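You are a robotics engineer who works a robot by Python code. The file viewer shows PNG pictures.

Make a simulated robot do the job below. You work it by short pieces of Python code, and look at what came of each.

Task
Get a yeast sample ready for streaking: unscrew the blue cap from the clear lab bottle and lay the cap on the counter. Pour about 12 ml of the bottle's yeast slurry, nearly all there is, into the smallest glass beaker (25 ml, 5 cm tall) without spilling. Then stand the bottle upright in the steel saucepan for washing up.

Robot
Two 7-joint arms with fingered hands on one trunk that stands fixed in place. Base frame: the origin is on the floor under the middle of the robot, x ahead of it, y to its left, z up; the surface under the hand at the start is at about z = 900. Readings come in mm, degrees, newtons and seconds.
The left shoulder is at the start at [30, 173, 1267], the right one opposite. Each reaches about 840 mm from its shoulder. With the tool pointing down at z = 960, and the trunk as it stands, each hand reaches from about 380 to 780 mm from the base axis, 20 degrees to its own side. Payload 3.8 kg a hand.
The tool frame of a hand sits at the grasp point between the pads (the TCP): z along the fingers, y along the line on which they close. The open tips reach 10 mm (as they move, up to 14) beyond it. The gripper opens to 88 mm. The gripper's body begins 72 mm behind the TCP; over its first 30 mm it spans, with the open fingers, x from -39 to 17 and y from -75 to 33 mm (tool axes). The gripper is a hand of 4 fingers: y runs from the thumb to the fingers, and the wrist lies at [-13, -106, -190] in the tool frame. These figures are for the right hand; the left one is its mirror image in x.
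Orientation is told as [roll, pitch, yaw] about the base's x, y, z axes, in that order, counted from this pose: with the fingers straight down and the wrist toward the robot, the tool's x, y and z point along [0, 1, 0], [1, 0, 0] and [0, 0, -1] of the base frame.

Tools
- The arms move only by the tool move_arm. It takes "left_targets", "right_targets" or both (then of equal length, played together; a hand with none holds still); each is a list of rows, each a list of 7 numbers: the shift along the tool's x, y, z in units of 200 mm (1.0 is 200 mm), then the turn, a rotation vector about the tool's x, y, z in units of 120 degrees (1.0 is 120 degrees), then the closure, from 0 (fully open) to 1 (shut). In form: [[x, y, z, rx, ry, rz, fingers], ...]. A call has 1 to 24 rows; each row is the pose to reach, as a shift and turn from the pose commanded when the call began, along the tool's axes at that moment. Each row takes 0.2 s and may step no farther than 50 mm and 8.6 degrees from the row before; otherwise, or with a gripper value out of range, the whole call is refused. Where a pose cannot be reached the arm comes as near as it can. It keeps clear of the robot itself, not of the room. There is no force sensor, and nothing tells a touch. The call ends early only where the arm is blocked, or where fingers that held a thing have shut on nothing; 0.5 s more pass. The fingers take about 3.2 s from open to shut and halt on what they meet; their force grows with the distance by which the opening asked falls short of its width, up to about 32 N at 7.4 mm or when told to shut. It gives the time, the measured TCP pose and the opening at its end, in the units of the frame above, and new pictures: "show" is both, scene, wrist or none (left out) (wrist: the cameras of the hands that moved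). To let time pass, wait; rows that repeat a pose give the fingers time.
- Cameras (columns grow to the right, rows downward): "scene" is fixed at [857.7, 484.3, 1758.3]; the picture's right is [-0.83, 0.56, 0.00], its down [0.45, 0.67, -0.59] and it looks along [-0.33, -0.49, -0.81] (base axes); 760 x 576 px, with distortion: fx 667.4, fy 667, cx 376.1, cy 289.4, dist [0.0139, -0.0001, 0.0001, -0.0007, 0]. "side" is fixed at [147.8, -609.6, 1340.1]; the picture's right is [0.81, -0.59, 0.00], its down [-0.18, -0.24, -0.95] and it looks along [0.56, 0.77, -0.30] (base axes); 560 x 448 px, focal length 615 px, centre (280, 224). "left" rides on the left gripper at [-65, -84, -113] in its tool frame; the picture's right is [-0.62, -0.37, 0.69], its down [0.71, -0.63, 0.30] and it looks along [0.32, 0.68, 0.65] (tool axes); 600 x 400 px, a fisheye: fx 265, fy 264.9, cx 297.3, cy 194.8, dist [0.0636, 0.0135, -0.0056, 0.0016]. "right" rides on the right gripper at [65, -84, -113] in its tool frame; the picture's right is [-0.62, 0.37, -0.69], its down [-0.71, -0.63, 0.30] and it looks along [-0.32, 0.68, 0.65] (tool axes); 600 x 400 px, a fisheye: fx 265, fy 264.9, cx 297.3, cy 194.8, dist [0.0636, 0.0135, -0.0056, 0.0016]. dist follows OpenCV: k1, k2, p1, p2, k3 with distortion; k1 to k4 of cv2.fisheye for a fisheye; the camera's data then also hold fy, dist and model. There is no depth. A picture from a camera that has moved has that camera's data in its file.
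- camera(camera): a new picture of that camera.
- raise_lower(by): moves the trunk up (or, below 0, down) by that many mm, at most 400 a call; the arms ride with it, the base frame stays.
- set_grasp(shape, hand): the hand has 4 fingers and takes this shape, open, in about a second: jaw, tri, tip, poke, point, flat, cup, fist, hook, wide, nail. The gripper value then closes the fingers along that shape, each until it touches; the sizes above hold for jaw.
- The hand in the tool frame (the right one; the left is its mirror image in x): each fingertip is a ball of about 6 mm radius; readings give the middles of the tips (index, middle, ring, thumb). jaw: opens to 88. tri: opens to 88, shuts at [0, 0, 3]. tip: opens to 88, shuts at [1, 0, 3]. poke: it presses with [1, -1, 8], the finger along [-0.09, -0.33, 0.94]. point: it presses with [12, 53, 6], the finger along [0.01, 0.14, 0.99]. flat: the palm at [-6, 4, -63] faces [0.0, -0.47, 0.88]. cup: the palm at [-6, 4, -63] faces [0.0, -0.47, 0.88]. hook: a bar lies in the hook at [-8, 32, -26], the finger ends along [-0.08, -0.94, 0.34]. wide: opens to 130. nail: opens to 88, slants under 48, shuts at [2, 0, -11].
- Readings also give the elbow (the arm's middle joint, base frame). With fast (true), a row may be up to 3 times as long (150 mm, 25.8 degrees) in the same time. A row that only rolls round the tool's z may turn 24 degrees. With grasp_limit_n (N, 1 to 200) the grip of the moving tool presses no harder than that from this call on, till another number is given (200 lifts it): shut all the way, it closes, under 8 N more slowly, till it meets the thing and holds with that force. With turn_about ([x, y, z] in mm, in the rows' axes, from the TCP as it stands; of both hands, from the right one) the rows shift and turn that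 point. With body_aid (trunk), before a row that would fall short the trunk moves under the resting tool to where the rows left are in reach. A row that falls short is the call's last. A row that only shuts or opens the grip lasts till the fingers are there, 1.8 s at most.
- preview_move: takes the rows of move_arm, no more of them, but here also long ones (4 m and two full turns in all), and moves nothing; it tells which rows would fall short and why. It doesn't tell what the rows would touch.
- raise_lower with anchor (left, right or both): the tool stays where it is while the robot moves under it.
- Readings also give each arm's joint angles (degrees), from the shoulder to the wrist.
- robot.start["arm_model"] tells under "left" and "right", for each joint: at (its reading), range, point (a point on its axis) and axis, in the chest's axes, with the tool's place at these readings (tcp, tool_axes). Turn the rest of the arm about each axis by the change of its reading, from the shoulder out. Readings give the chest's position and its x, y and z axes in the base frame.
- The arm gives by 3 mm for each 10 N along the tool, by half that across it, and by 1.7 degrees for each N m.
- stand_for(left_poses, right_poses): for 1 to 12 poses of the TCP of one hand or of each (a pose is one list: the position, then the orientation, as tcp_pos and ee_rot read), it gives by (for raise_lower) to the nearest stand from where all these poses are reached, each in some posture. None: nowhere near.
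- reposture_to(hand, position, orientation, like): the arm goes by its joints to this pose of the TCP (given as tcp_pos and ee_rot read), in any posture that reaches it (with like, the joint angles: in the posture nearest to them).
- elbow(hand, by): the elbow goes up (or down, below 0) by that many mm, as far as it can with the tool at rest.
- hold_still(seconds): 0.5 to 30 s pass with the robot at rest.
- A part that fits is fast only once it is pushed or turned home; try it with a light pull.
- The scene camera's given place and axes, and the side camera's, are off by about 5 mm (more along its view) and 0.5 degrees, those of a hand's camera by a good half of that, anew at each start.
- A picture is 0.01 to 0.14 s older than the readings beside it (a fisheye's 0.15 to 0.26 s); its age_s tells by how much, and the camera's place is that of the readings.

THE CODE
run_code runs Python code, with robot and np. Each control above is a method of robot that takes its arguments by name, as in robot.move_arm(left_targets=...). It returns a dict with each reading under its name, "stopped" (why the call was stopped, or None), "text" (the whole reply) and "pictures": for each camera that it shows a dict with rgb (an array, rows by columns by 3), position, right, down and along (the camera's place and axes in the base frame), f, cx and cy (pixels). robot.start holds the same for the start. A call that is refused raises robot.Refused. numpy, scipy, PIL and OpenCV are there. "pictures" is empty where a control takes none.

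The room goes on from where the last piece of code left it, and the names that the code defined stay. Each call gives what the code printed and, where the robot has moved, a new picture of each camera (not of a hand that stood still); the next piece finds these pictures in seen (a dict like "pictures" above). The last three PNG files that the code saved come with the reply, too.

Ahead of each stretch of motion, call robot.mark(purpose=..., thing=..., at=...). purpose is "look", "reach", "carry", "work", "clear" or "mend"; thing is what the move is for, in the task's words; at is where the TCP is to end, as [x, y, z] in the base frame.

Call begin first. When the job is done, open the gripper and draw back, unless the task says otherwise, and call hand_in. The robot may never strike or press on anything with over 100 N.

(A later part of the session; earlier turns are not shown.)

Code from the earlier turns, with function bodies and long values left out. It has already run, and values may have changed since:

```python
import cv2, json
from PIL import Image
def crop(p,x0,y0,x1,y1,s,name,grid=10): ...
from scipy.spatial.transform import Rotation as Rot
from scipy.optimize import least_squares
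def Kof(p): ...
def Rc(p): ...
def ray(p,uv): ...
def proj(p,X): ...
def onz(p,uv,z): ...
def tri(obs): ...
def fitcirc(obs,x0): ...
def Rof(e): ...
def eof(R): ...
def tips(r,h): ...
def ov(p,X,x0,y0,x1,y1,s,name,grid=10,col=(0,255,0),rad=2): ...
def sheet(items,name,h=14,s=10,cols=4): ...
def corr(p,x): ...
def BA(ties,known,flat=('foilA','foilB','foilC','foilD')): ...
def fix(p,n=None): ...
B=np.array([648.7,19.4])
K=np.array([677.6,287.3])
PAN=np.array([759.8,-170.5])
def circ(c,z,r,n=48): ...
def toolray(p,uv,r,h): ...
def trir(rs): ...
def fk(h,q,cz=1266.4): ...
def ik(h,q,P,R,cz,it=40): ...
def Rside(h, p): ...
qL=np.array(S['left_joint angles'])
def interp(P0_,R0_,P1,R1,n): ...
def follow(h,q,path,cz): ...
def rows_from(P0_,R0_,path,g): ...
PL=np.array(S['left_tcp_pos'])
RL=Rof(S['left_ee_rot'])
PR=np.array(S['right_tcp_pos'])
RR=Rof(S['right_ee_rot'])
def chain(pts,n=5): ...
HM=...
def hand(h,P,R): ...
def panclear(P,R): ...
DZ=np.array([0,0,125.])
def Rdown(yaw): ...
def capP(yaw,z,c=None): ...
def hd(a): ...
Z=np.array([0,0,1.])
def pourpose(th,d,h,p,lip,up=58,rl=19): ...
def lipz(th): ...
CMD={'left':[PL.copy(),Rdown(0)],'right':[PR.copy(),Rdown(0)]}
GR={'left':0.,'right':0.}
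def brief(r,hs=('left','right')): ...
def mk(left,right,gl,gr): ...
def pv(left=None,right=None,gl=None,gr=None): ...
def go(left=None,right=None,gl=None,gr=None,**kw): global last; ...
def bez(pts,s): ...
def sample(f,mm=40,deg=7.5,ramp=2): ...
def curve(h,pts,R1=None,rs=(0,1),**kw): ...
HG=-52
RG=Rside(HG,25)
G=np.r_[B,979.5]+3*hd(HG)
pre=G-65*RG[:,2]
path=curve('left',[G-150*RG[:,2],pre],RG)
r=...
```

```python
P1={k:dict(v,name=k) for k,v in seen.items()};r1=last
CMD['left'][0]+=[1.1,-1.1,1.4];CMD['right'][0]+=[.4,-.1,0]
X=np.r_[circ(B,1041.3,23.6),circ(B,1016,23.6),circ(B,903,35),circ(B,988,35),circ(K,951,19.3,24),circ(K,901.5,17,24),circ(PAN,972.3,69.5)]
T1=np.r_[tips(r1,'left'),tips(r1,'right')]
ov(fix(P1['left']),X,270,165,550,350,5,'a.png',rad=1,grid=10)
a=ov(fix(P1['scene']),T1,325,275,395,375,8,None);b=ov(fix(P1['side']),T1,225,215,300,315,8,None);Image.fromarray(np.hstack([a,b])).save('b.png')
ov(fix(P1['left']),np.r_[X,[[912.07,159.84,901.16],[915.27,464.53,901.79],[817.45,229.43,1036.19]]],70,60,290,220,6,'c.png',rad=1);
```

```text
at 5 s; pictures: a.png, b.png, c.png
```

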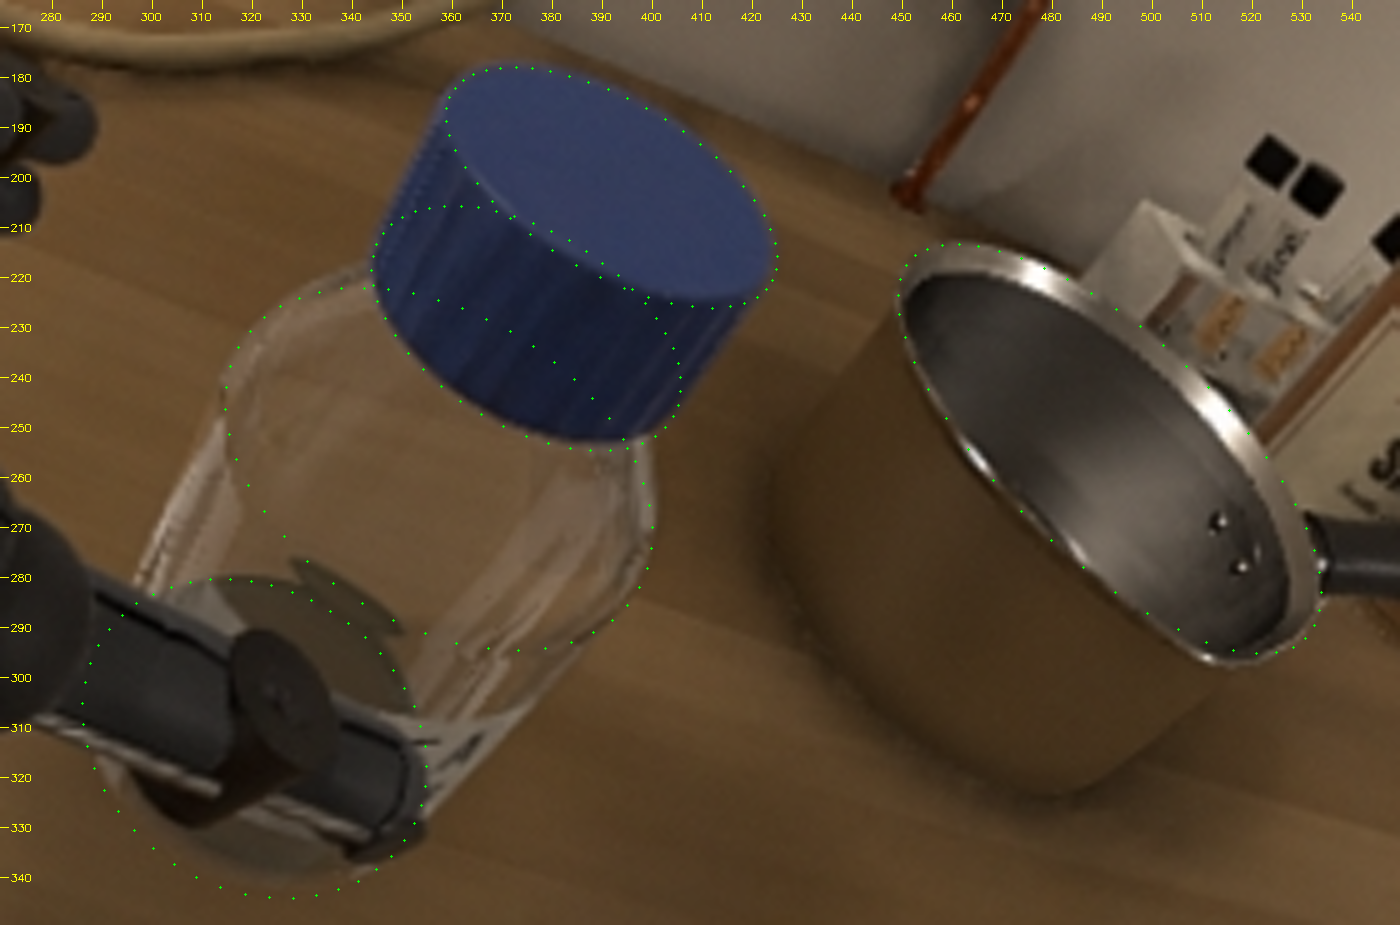

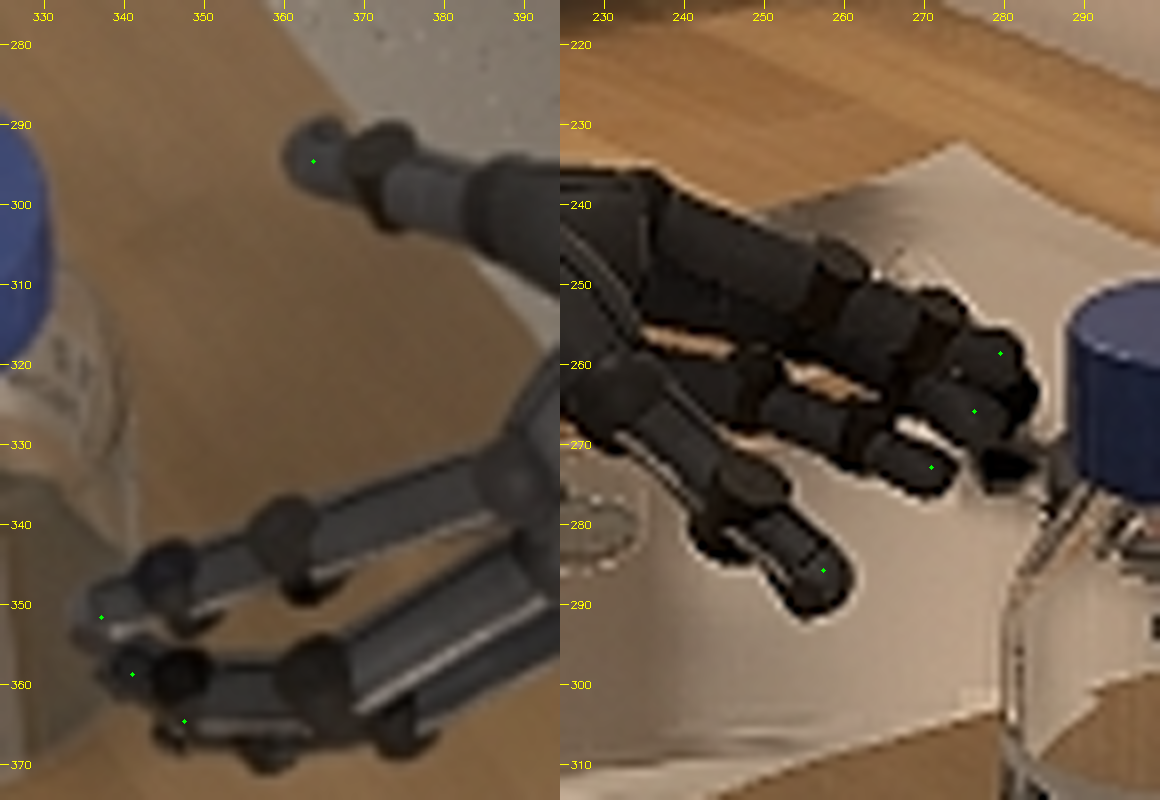

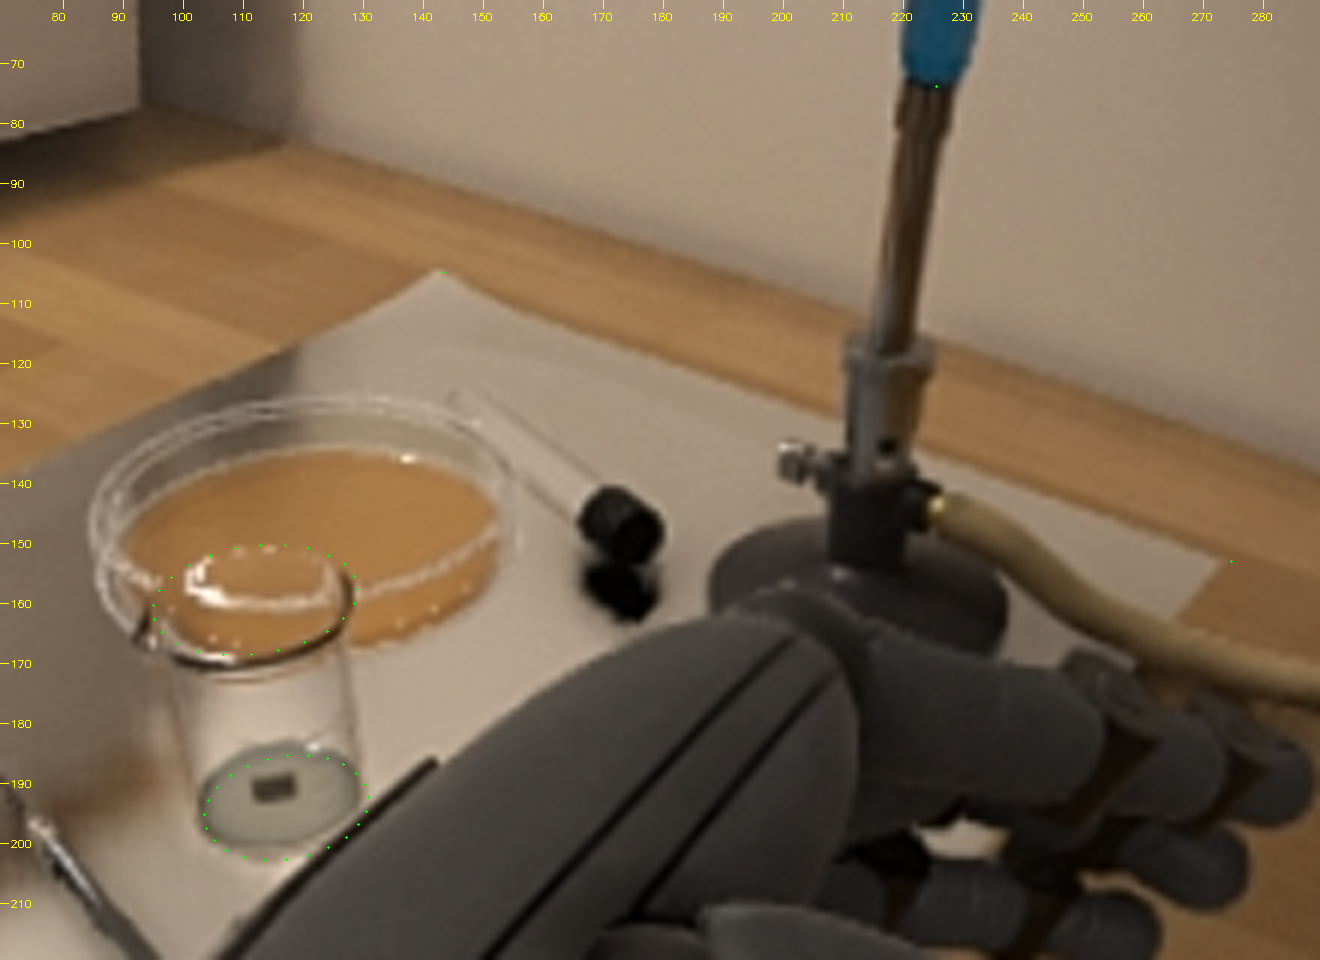

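```python
B=np.array([649.2,19.3]);K=np.array([677.3,288.0]);G=np.r_[B,979.5]+3*hd(HG)
path=curve('left',[G],mm=22)
r=go(left=path+[path[-1]],gl=[0]*len(path)+[1]);print(r['left_fingertips'])
```

```text
t 7.9 stopped None chest z 1142.1
left [649.7, 18.9, 980.0] [-64.9, 0.2, 38.0] w 61.3 err [-1.35  1.96  0.5 ] [-0.04  0.22 -0.  ] q [7.9, 58.1, 17.7, 102.3, 4.5, -46.4, 35.1]
[[-5.5, 38.2, 3.7], [9.3, 38.6, 2.6], [22.9, 37.3, 0.3], [-1.0, -36.4, 2.7]]
at 8 s; pictures: scene, left, side
```

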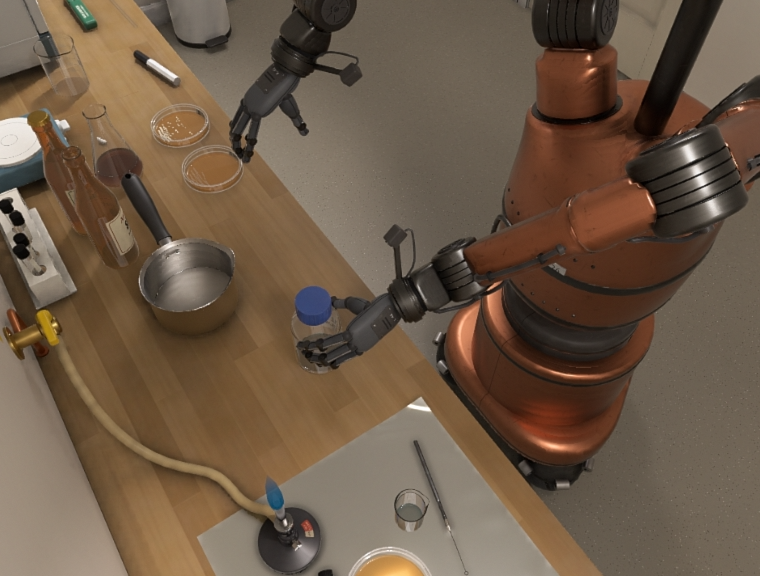

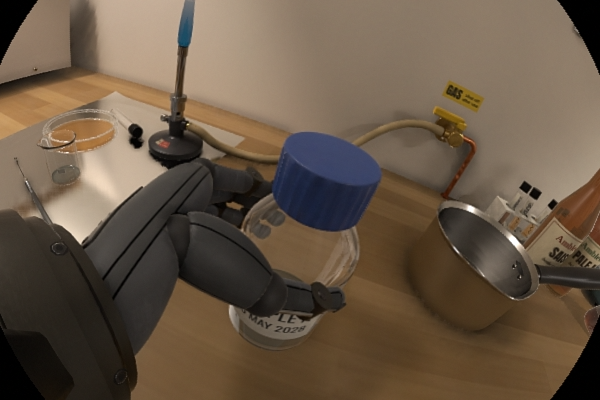

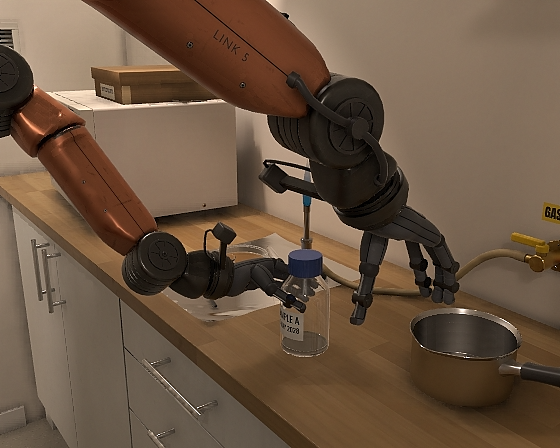

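```python
def snap(names=('scene','side','left')):
    return {n:fix(dict(robot.camera(camera=n)['pictures'][n]),n) for n in names}
def bluemask(p):
    im=p['rgb'].astype(float);im=cv2.GaussianBlur(im,(0,0),0.6)
    return ((im[...,2]-im[...,0])>4)&(im[...,2]>1.2*im[...,1])&(im[...,1]<1.6*im[...,0]+3)
def axis_of(a,b): v=np.array([np.tan(np.radians(a)),np.tan(np.radians(b)),1]);return v/np.linalg.norm(v)
def ring(c,ax,r,n=48):
    u=np.cross(ax,[1,0.1,0]);u/=np.linalg.norm(u);v=np.cross(ax,u);t=np.linspace(0,2*np.pi,n,endpoint=False)
    return np.array(c)+r*(np.outer(np.cos(t),u)+np.outer(np.sin(t),v))
def capX(x): ax=axis_of(*x[3:5]);return np.r_[ring(x[:3],ax,23.4),ring(x[:3]-25*ax,ax,23.4)]
def fitcap(Q,x0,names=None):
    obs=[]
    for n in (names or Q):
        p=Q[n];m=bluemask(p).astype(np.uint8);c=proj(p,np.array(x0[:3])-[0,0,10])[0]
        cs=[k for k in cv2.findContours(m,cv2.RETR_EXTERNAL,cv2.CHAIN_APPROX_NONE)[0] if cv2.contourArea(k)>150]
        if not cs: continue
        k=min(cs,key=lambda k:np.linalg.norm(k.reshape(-1,2).mean(0)-c));obs.append((p,k.reshape(-1,2)[::2].astype(float)))
    def res(x):
        r=[]
        for p,pts in obs:
            uv=proj(p,capX(x));hull=uv[cv2.convexHull(uv.astype(np.float32),returnPoints=False).ravel()]
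            e=np.roll(hull,-1,0)-hull;nn=np.c_[e[:,1],-e[:,0]];nn/=np.linalg.norm(nn,axis=1)[:,None]
            r+=list(((pts[:,None]-hull)*nn).sum(2).max(1)+0.6)
        return np.array(r)
    s=least_squares(res,x0,loss='cauchy',f_scale=0.8,diff_step=None);return s.x,np.median(np.abs(s.fun))
def botX(x):
    ax=axis_of(*x[3:5]);c=x[:3];return np.r_[capX(x),ring(c-53*ax,ax,34.5),ring(c-136*ax,ax,34.5)]
Q1={k:fix(P1[k]) for k in ('scene','side','left')};print(fitcap(Q1,np.r_[B,1041,0,0]))
Q2=snap();r2=last;x2,e=fitcap(Q2,np.r_[B,1041,0,0]);print(x2,e)
X=np.r_[botX(x2),tips(last,'left')]
ov(Q2['left'],X,200,120,400,360,5,'a.png',rad=1);ov(Q2['side'],X,250,235,345,365,8,'b.png',rad=1);
```

```text
(array([ 649.69,   19.86, 1041.39,    0.39,    0.7 ]), np.float64(0.3495753595901954))
[ 648.64   20.6  1039.94    0.6     0.42] 0.4048114936979881
at 8 s; pictures: a.png, b.png
```

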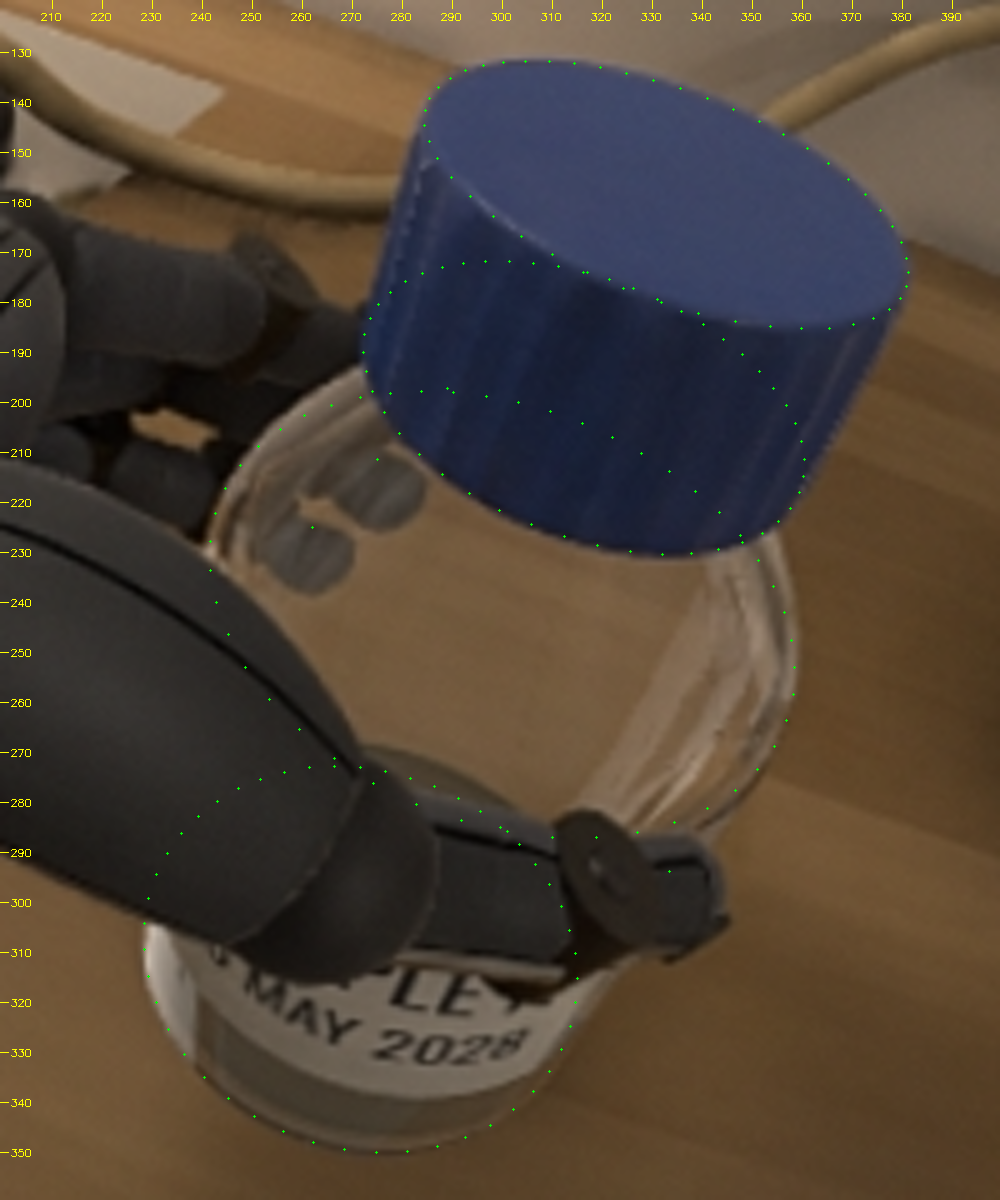

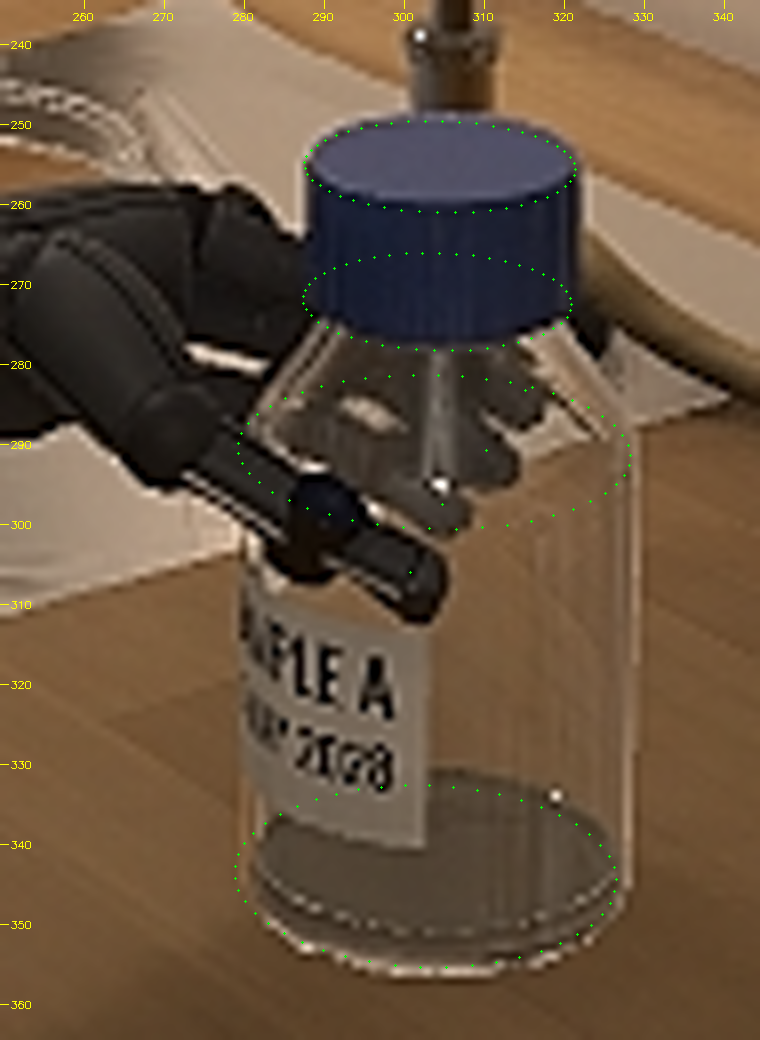

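```python
C=np.array([649.0,19.9]);Y0,Y1=-42,78
def handgap(path):
    Xl,rl=hand('left',*CMD['left'])
    return [round((np.linalg.norm(Xl[:,None]-hand('right',P,R)[0],axis=2)-rl[:,None]-rl).min()) for P,R in path]
E=capP(Y0,1032,C)
path=curve('right',[capP(Y0,1110,C)+[-10,-60,0],capP(Y0,1110,C),capP(Y0,1085,C),E],Rdown(Y0),rs=(0,.65),mm=36,ramp=3)
print(handgap(path));print(np.array([P for P,R in path]))
def capgap(path):
    o=[]
    for P,R in path:
        X,r=hand('right',P,R);o.append(round((np.hypot(np.maximum(np.hypot(*(X[:,:2]-C).T)-24,0),np.maximum(X[:,2]-1042,0))-r).min()))
    return o
print(capgap(path))
if min(capgap(path))>10 and min(handgap(path))>3 and pv(right=path):
    robot.mark(purpose='reach',thing='blue cap',at=E.tolist())
    r=go(right=path,gr=np.linspace(0,0.2,len(path)));print(r['right_fingertips'])
```

```text
[172, 156, 135, 111, 95, 77, 55, 47, 54, 49, 24, 9, 3]
[[ 568.57 -220.72 1085.08]
 [ 574.86 -204.73 1087.2 ]
 [ 584.17 -180.7  1090.28]
 [ 596.33 -148.52 1094.14]
 [ 608.17 -116.18 1097.54]
 [ 619.62  -83.62 1100.2 ]
 [ 630.59  -50.82 1101.43]
 [ 640.2   -20.08 1099.7 ]
 [ 646.26    0.98 1094.11]
 [ 649.95   15.18 1082.56]
 [ 651.56   22.25 1057.94]
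 [ 651.67   22.85 1040.65]
 [ 651.68   22.87 1032.  ]]
[212, 197, 175, 148, 122, 99, 76, 58, 48, 38, 23, 17, 15]
at 8 s; pictures: none, as the robot has not moved
```

```python
def hand(h,P,R,w=None):
    X=HM[:,:3].copy()
    w={'left':64,'right':64}[h] if w is None else w
    X[:60,1]-=np.sign(X[:60,1])*(88-w)/2*np.clip((X[:60,2]+68)/68,0,1)**1.3
    if h=='right':X[:,0]*=-1
    return X@R.T+P,HM[:,3]
print(handgap(path),capgap(path),handgap([(capP(y,1032,C),Rdown(y)) for y in range(Y0,Y1+1,10)]))
if min(capgap(path))>3 and min(handgap(path))>5 and pv(right=path):
    robot.mark(purpose='reach',thing='blue cap',at=E.tolist())
    r=go(right=path,gr=np.minimum(0.26,np.linspace(0.05,0.5,len(path))));print(r['right_fingertips'])
```

```text
[172, 156, 135, 111, 95, 85, 66, 59, 63, 54, 30, 17, 12] [213, 198, 176, 147, 120, 95, 73, 54, 45, 34, 13, 7, 6] [12, 14, 16, 15, 16, 18, 20, 20, 17, 14, 11, 8, 7]
every row is in reach
t 11.0 stopped None chest z 1142.1
right [652.3, 23.2, 1032.8] [-0.1, -0.3, -42.0] w 66.3 err [0.62 0.33 0.8 ] [-0.28 -0.16 -0.  ] q [-45.2, 79.2, -57.7, 45.4, 4.4, 59.7, 65.7]
[[4.7, 38.6, 4.3], [-8.8, 38.3, 2.4], [-23.1, 38.6, 0.1], [-0.2, -38.5, 3.3]]
at 11 s; pictures: scene, right, side
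```

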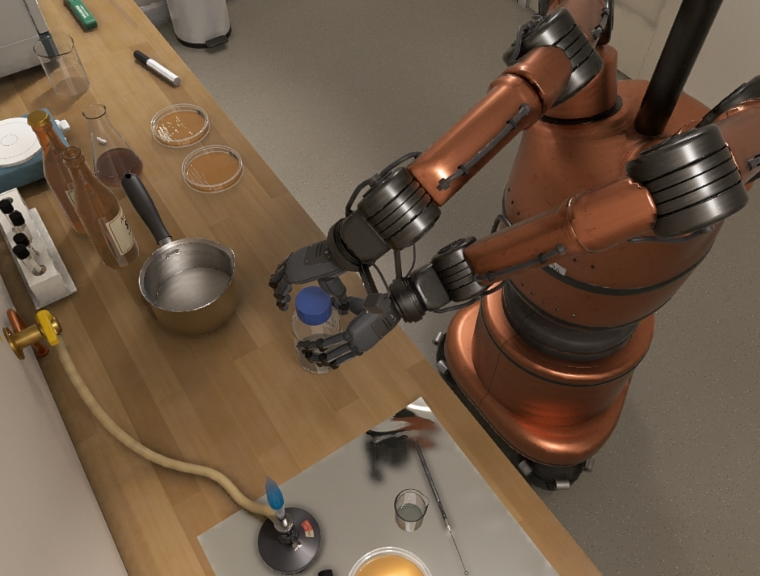

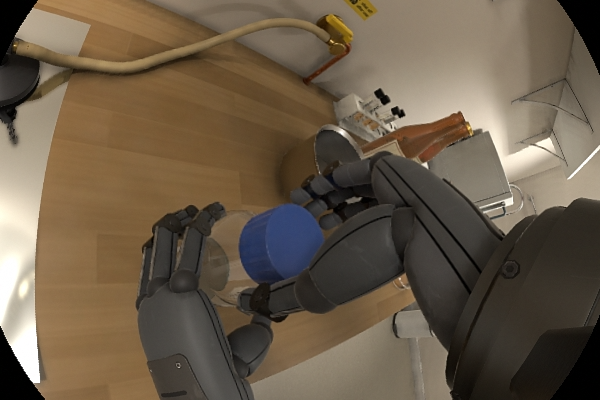

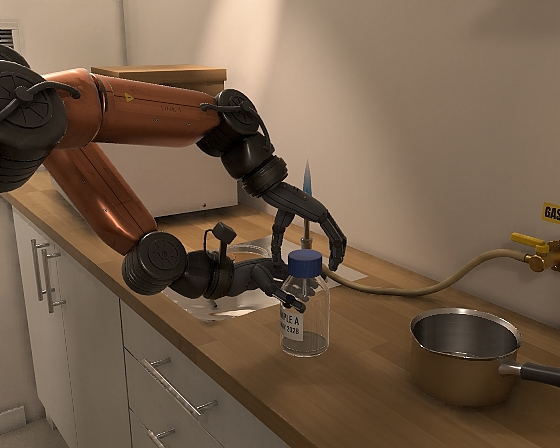

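```python
robot.mark(purpose='work',thing='blue cap',at=capP(Y1,1033,C).tolist())
r=go(right=[tuple(CMD['right'])],gr=1);print(r['right_fingertips']);brief(r,['left'])
def stroke(ya,yb,za,zb,deg=8.4,ramp=1): return sample(lambda s:(capP(ya+(yb-ya)*s,za+(zb-za)*s,C),Rdown(ya+(yb-ya)*s)),deg=deg,ramp=ramp)
path=stroke(Y0,Y1,1032,1033)
if 36<r['right_gripper_width']<52 and pv(right=path):
    r=go(right=path);print(r['right_fingertips']);brief(r,['left'])
Q=snap(('scene','side','left','right'))
crop(Q['left'],180,80,440,360,4,'a.png',20);
```

```text
t 13.5 stopped None chest z 1142.1
right [652.0, 23.5, 1032.5] [-0.1, -0.1, -42.0] w 31.8 err [0.32 0.63 0.5 ] [-0.14 -0.01 -0.  ] q [-45.3, 79.1, -57.6, 45.9, 4.4, 59.4, 65.6]
[[4.4, 24.2, 3.4], [-8.7, 24.5, 2.8], [-22.7, 18.6, -0.9], [-0.5, -26.9, 2.2]]
t 13.5 stopped None chest z 1142.1
left [649.6, 19.1, 980.0] [-64.9, 0.1, 37.8] w 57.9 err [-1.45  2.16  0.5 ] [ 0.02  0.14 -0.2 ] q [8.0, 58.0, 17.7, 102.3, 4.4, -46.3, 35.1]
at 14 s; pictures: scene, right, side, a.png
```

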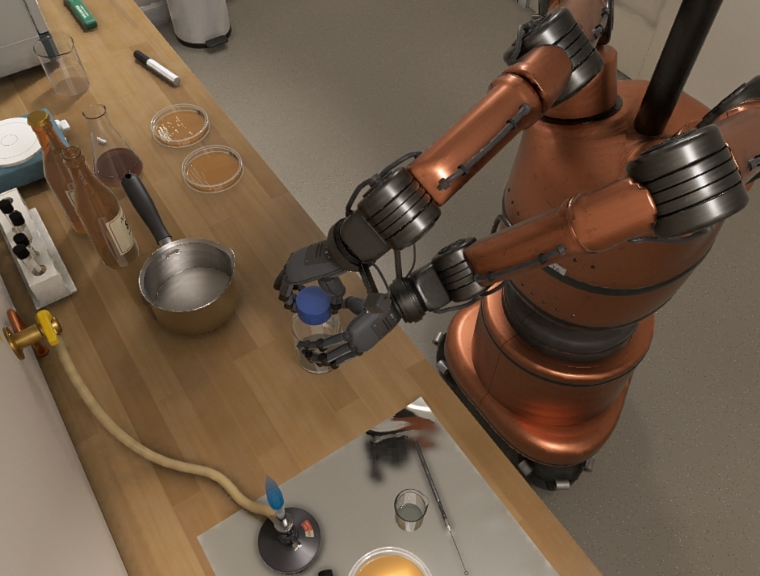

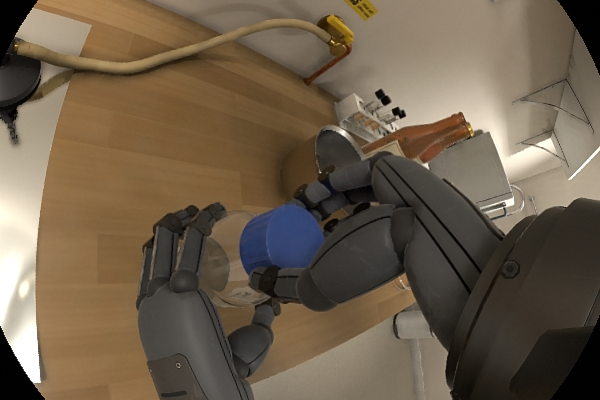

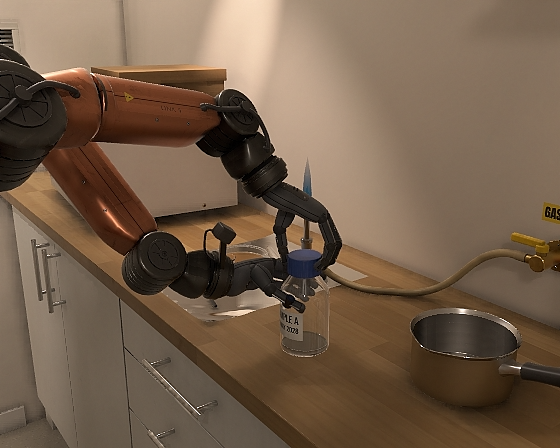

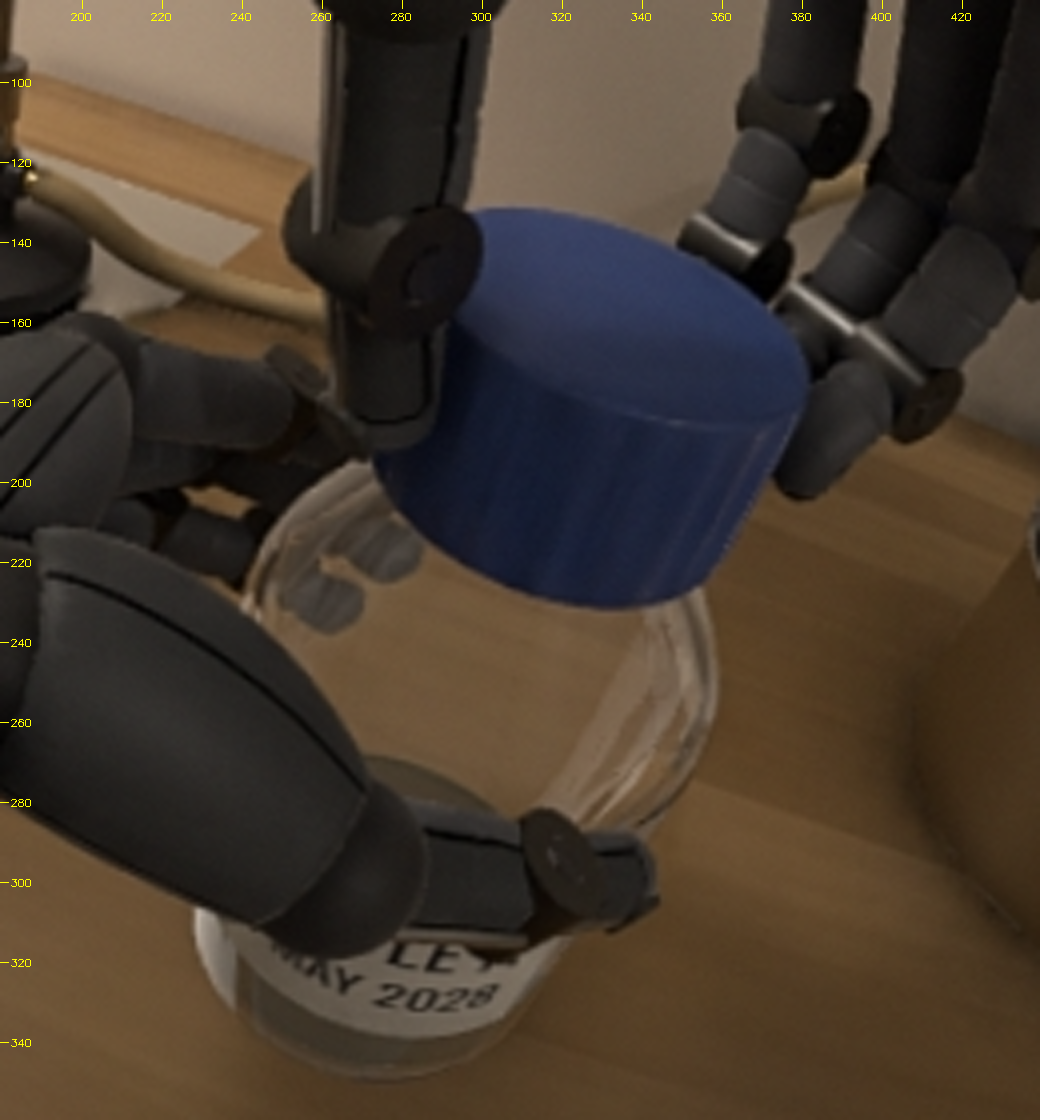

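```python
print(last['left_fingertips'],fitcap(Q,np.r_[C,1041,0,0]))
if pv(right=path):
    r=go(right=path);print(r['right_fingertips']);brief(r,['left']);print(r['left_fingertips'])
Q=snap(('scene','side','left','right'));print(fitcap(Q,np.r_[C,1041,0,0]))
crop(Q['left'],180,80,440,360,4,'a.png',20);
```

```text
[[-4.6, 37.0, 4.2], [9.2, 38.1, 3.1], [22.9, 37.3, 0.3], [0.1, -36.6, 2.7]] (array([ 649.31,   20.88, 1041.16,   -0.55,    1.26]), np.float64(0.8530434781739669))
every row is in reach
t 17.2 stopped None chest z 1142.1
right [645.3, 21.6, 1033.4] [0.2, -0.2, 77.8] w 28.1 err [0.21 0.87 0.4 ] [ 0.24  0.15 -0.2 ] q [-5.8, 71.9, 18.7, 30.2, -3.3, 68.5, -68.0]
[[3.7, 23.1, 2.7], [-8.6, 24.3, 3.8], [-23.9, 16.6, 0.4], [1.4, -25.8, 1.7]]
t 17.2 stopped None chest z 1142.1
left [650.3, 18.5, 979.8] [-64.8, 0.1, 38.2] w 54.1 err [-0.75  1.56  0.3 ] [0.1 0.2 0.2] q [7.7, 58.0, 17.6, 102.3, 4.9, -46.4, 34.9]
[[-5.9, 37.1, 4.0], [9.2, 38.1, 3.1], [22.1, 37.1, -0.7], [0.7, -35.6, 2.0]]
(array([ 648.14,   20.68, 1041.21,    1.97,   -0.07]), np.float64(0.8572679212601565))
at 17 s; pictures: scene, right, left, side, a.png
```

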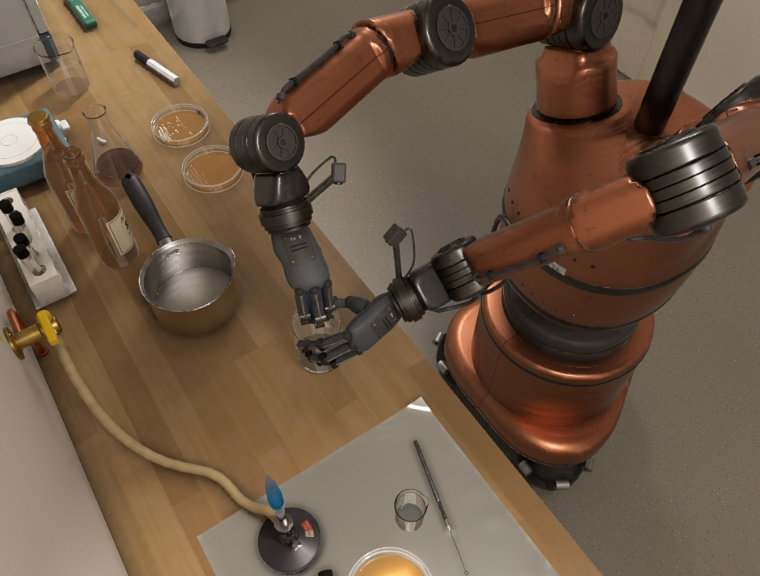

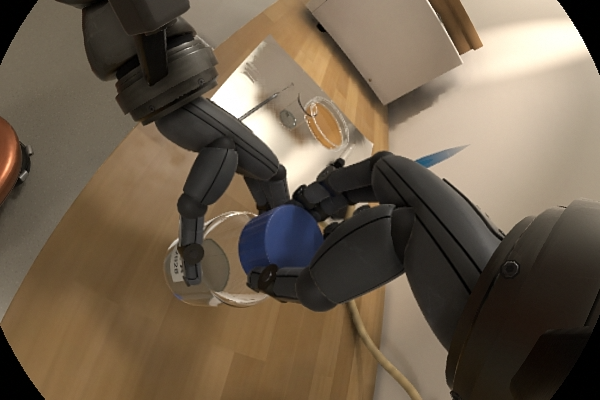

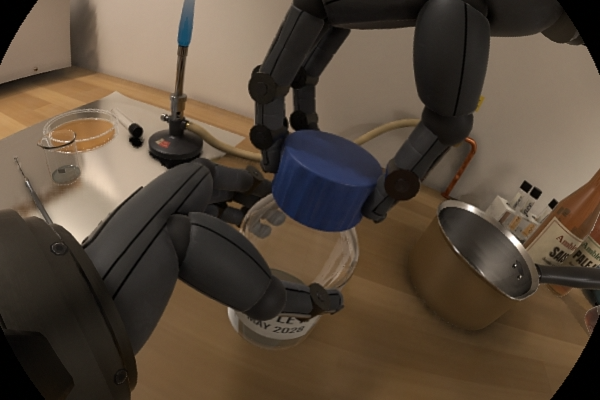

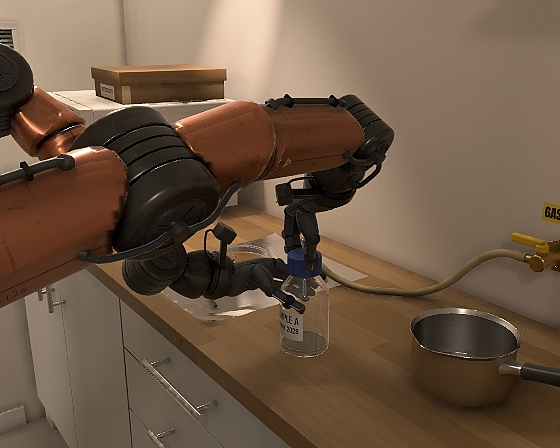

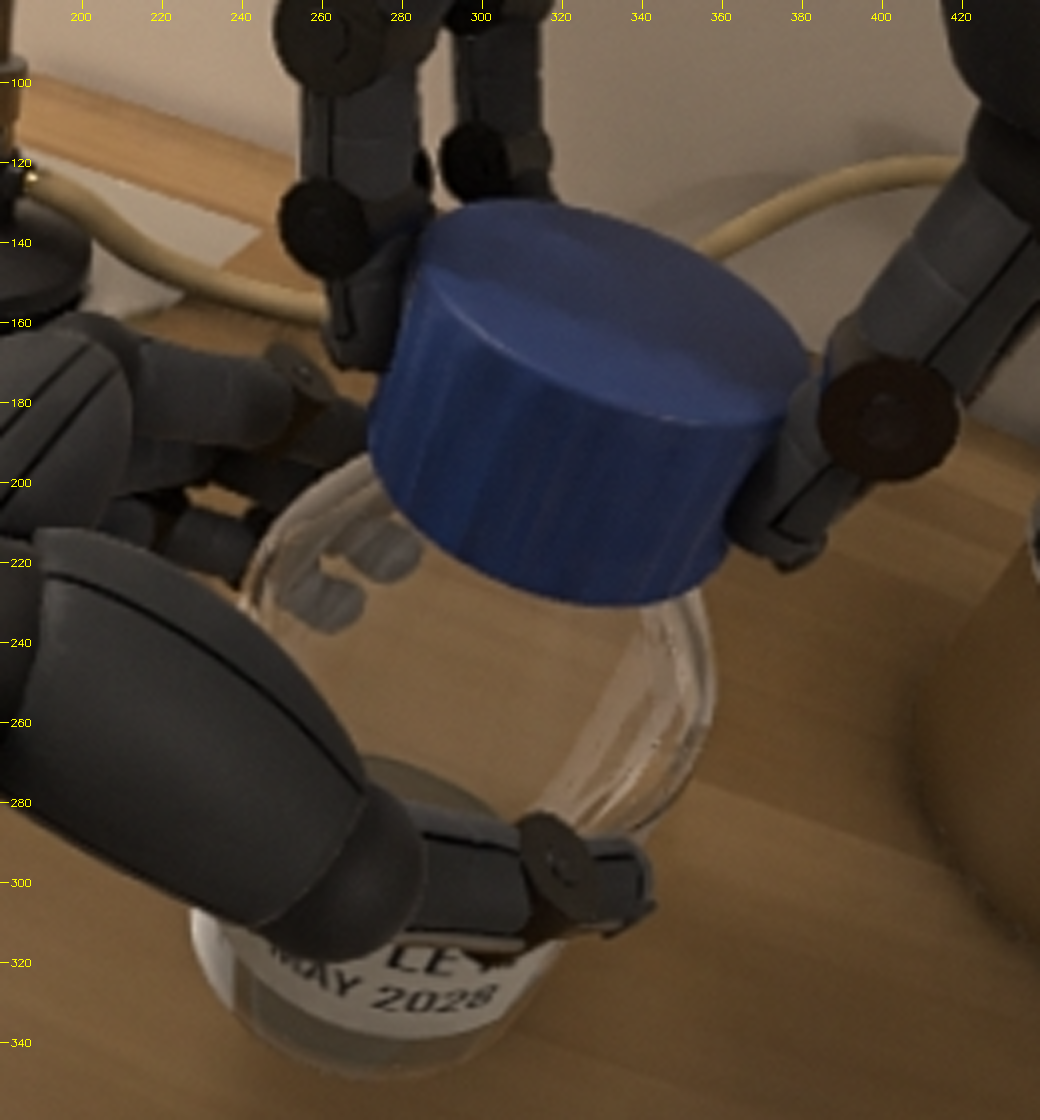

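```python
Qs=[Q]
def restroke(za,zb):
    back=stroke(Y1,Y0,za,za,deg=8.5,ramp=0)
    r=go(right=[tuple(CMD['right'])]+back,gr=0.28)
    if r['stopped']: return
    Qo=snap(('scene','side','left','right'));print('free',fitcap(Qo,np.r_[C,1041,0,0]));Qs.append(Qo)
    r=go(right=[tuple(CMD['right'])],gr=1)
    if r['stopped']: return
    r=go(right=stroke(Y0,Y1,za,zb));print(r['right_fingertips']);brief(r,['left']);print(r['left_fingertips'])
restroke(1033,1034)
Q=snap(('scene','side','left','right'));Qs.append(Q);print(fitcap(Q,np.r_[C,1041,0,0]))
crop(Q['left'],180,80,440,360,4,'a.png',20);
```

```text
t 21.5 stopped None chest z 1142.4
right [651.4, 21.5, 1032.5] [0.2, -0.2, -41.9] w 62.3 err [-0.28 -1.37 -0.5 ] [ 0.02 -0.28  0.1 ] q [-45.6, 78.9, -57.9, 46.3, 4.6, 59.2, 65.5]
free (array([ 648.93,   22.63, 1041.82,   -0.23,    1.5 ]), np.float64(0.6499487802895213))
t 23.2 stopped None chest z 1142.4
right [651.3, 23.6, 1034.4] [0.0, 0.0, -41.7] w 33.3 err [-0.38  0.73  1.4 ] [0.  0.  0.3] q [-45.6, 78.8, -57.7, 46.5, 4.7, 59.1, 65.3]
t 26.8 stopped None chest z 1142.5
right [645.1, 20.7, 1035.2] [-0.4, -0.3, 78.0] w 30.1 err [ 0.01 -0.03  1.2 ] [ 0.21 -0.45 -0.  ] q [-5.6, 71.0, 18.8, 31.7, -3.3, 67.6, -68.4]
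[[5.5, 25.4, 3.0], [-8.6, 25.8, 3.9], [-22.8, 18.9, -0.1], [-1.8, -24.6, 2.7]]
t 26.8 stopped None chest z 1142.5
left [650.5, 17.2, 978.7] [-64.9, -0.1, 38.1] w 53.7 err [-0.55  0.26 -0.8 ] [ 0.14 -0.02  0.1 ] q [7.7, 58.1, 17.6, 102.3, 4.7, -46.7, 34.9]
[[-4.9, 36.6, 2.8], [9.2, 38.1, 3.1], [23.2, 37.2, 0.3], [0.3, -36.1, 2.3]]
(array([ 648.92,   22.06, 1041.79,    1.69,    0.24]), np.float64(1.0040990670079237))
at 27 s; pictures: scene, side, a.png
```

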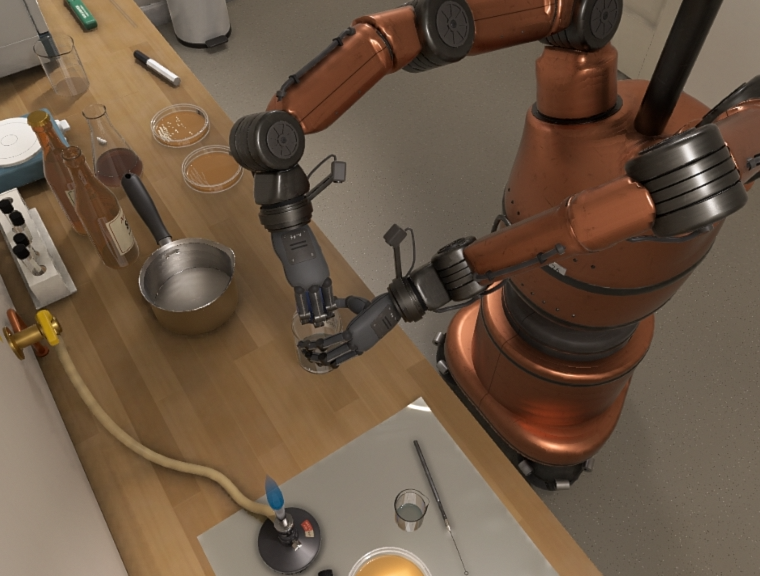

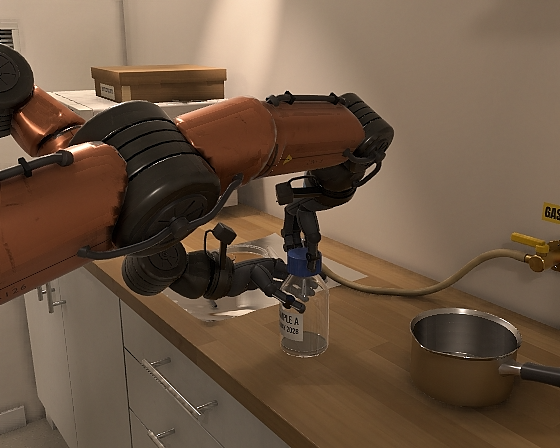

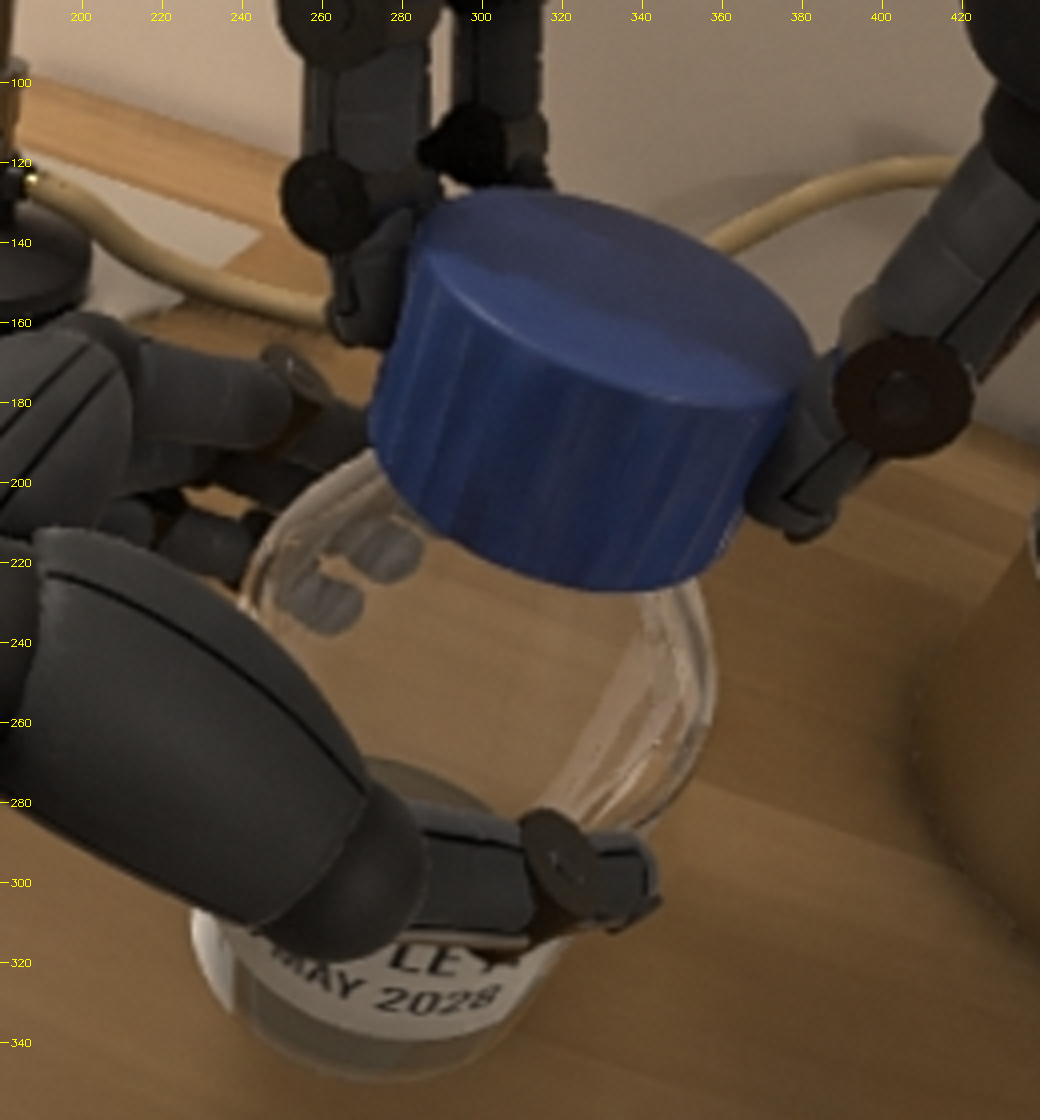

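```python
restroke(1034,1035.4)
Q=snap(('scene','side','left','right'));Qs.append(Q);print(fitcap(Q,np.r_[C,1041,0,0]))
Image.fromarray(np.hstack([crop(q['left'],230,110,400,360,3,None,20) for q in Qs[-3:]])).save('a.png')
def capedge(q):
    im=q['left']['rgb'].astype(float);d=(im[190:250,322:338,2]-im[190:250,322:338,0]).mean(1);t=(d[:8].mean()+d[-8:].mean())/2
    i=np.where(d<t)[0][0];return round(190+i-1+(d[i-1]-t)/(d[i-1]-d[i]),1)
def labeledge(q):
    d=q['left']['rgb'].astype(float)[330:346,278:292].mean((1,2));g=-np.diff(d);g=np.maximum(g-g.max()*.3,0);return round(330.5+(g*np.arange(len(g))).sum()/g.sum(),1)
print([capedge(q) for q in [Q2]+Qs],[labeledge(q) for q in [Q2]+Qs])
```

```text
t 31.1 stopped None chest z 1142.3
right [653.1, 22.3, 1034.9] [0.0, 0.2, -42.2] w 62.2 err [ 1.42 -0.57  0.9 ] [ 0.13  0.15 -0.2 ] q [-45.0, 78.8, -57.1, 45.5, 3.9, 59.7, 65.8]
free (array([ 648.07,   21.99, 1043.16,    0.09,    1.39]), np.float64(0.5537359384969667))
t 33.0 stopped None chest z 1142.3
right [650.6, 24.4, 1035.2] [0.0, 0.1, -41.8] w 31.3 err [-1.08  1.53  1.2 ] [0.07 0.07 0.2 ] q [-45.0, 78.7, -56.9, 45.5, 3.9, 59.6, 65.6]
t 36.6 stopped None chest z 1142.4
right [646.4, 22.1, 1035.5] [-0.1, 0.0, 78.0] w 28.9 err [1.31 1.37 0.1 ] [-0.02 -0.1  -0.  ] q [-5.8, 71.8, 19.1, 30.1, -3.7, 68.6, -68.1]
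[[5.7, 22.9, 3.1], [-9.0, 24.9, 3.5], [-23.7, 18.1, -0.5], [-1.5, -25.5, 1.4]]
t 36.6 stopped None chest z 1142.4
left [650.7, 19.3, 978.9] [-64.8, 0.0, 38.0] w 54.0 err [-0.35  2.36 -0.6 ] [0.16 0.12 0.  ] q [7.7, 58.1, 17.6, 102.2, 4.8, -46.5, 34.9]
[[-5.6, 37.1, 3.7], [9.2, 38.1, 3.1], [23.2, 37.2, 0.3], [0.2, -36.1, 2.3]]
(array([ 649.83,   21.77, 1042.75,    0.41,   -0.79]), np.float64(1.0001699727100077))
[np.float64(230.7), np.float64(231.1), np.float64(229.1), np.float64(227.5), np.float64(227.4), np.float64(225.2)] [np.float64(338.9), np.float64(336.7), np.float64(337.3), np.float64(337.7), np.float64(337.5), np.float64(337.7)]
at 37 s; pictures: scene, side, a.png
```

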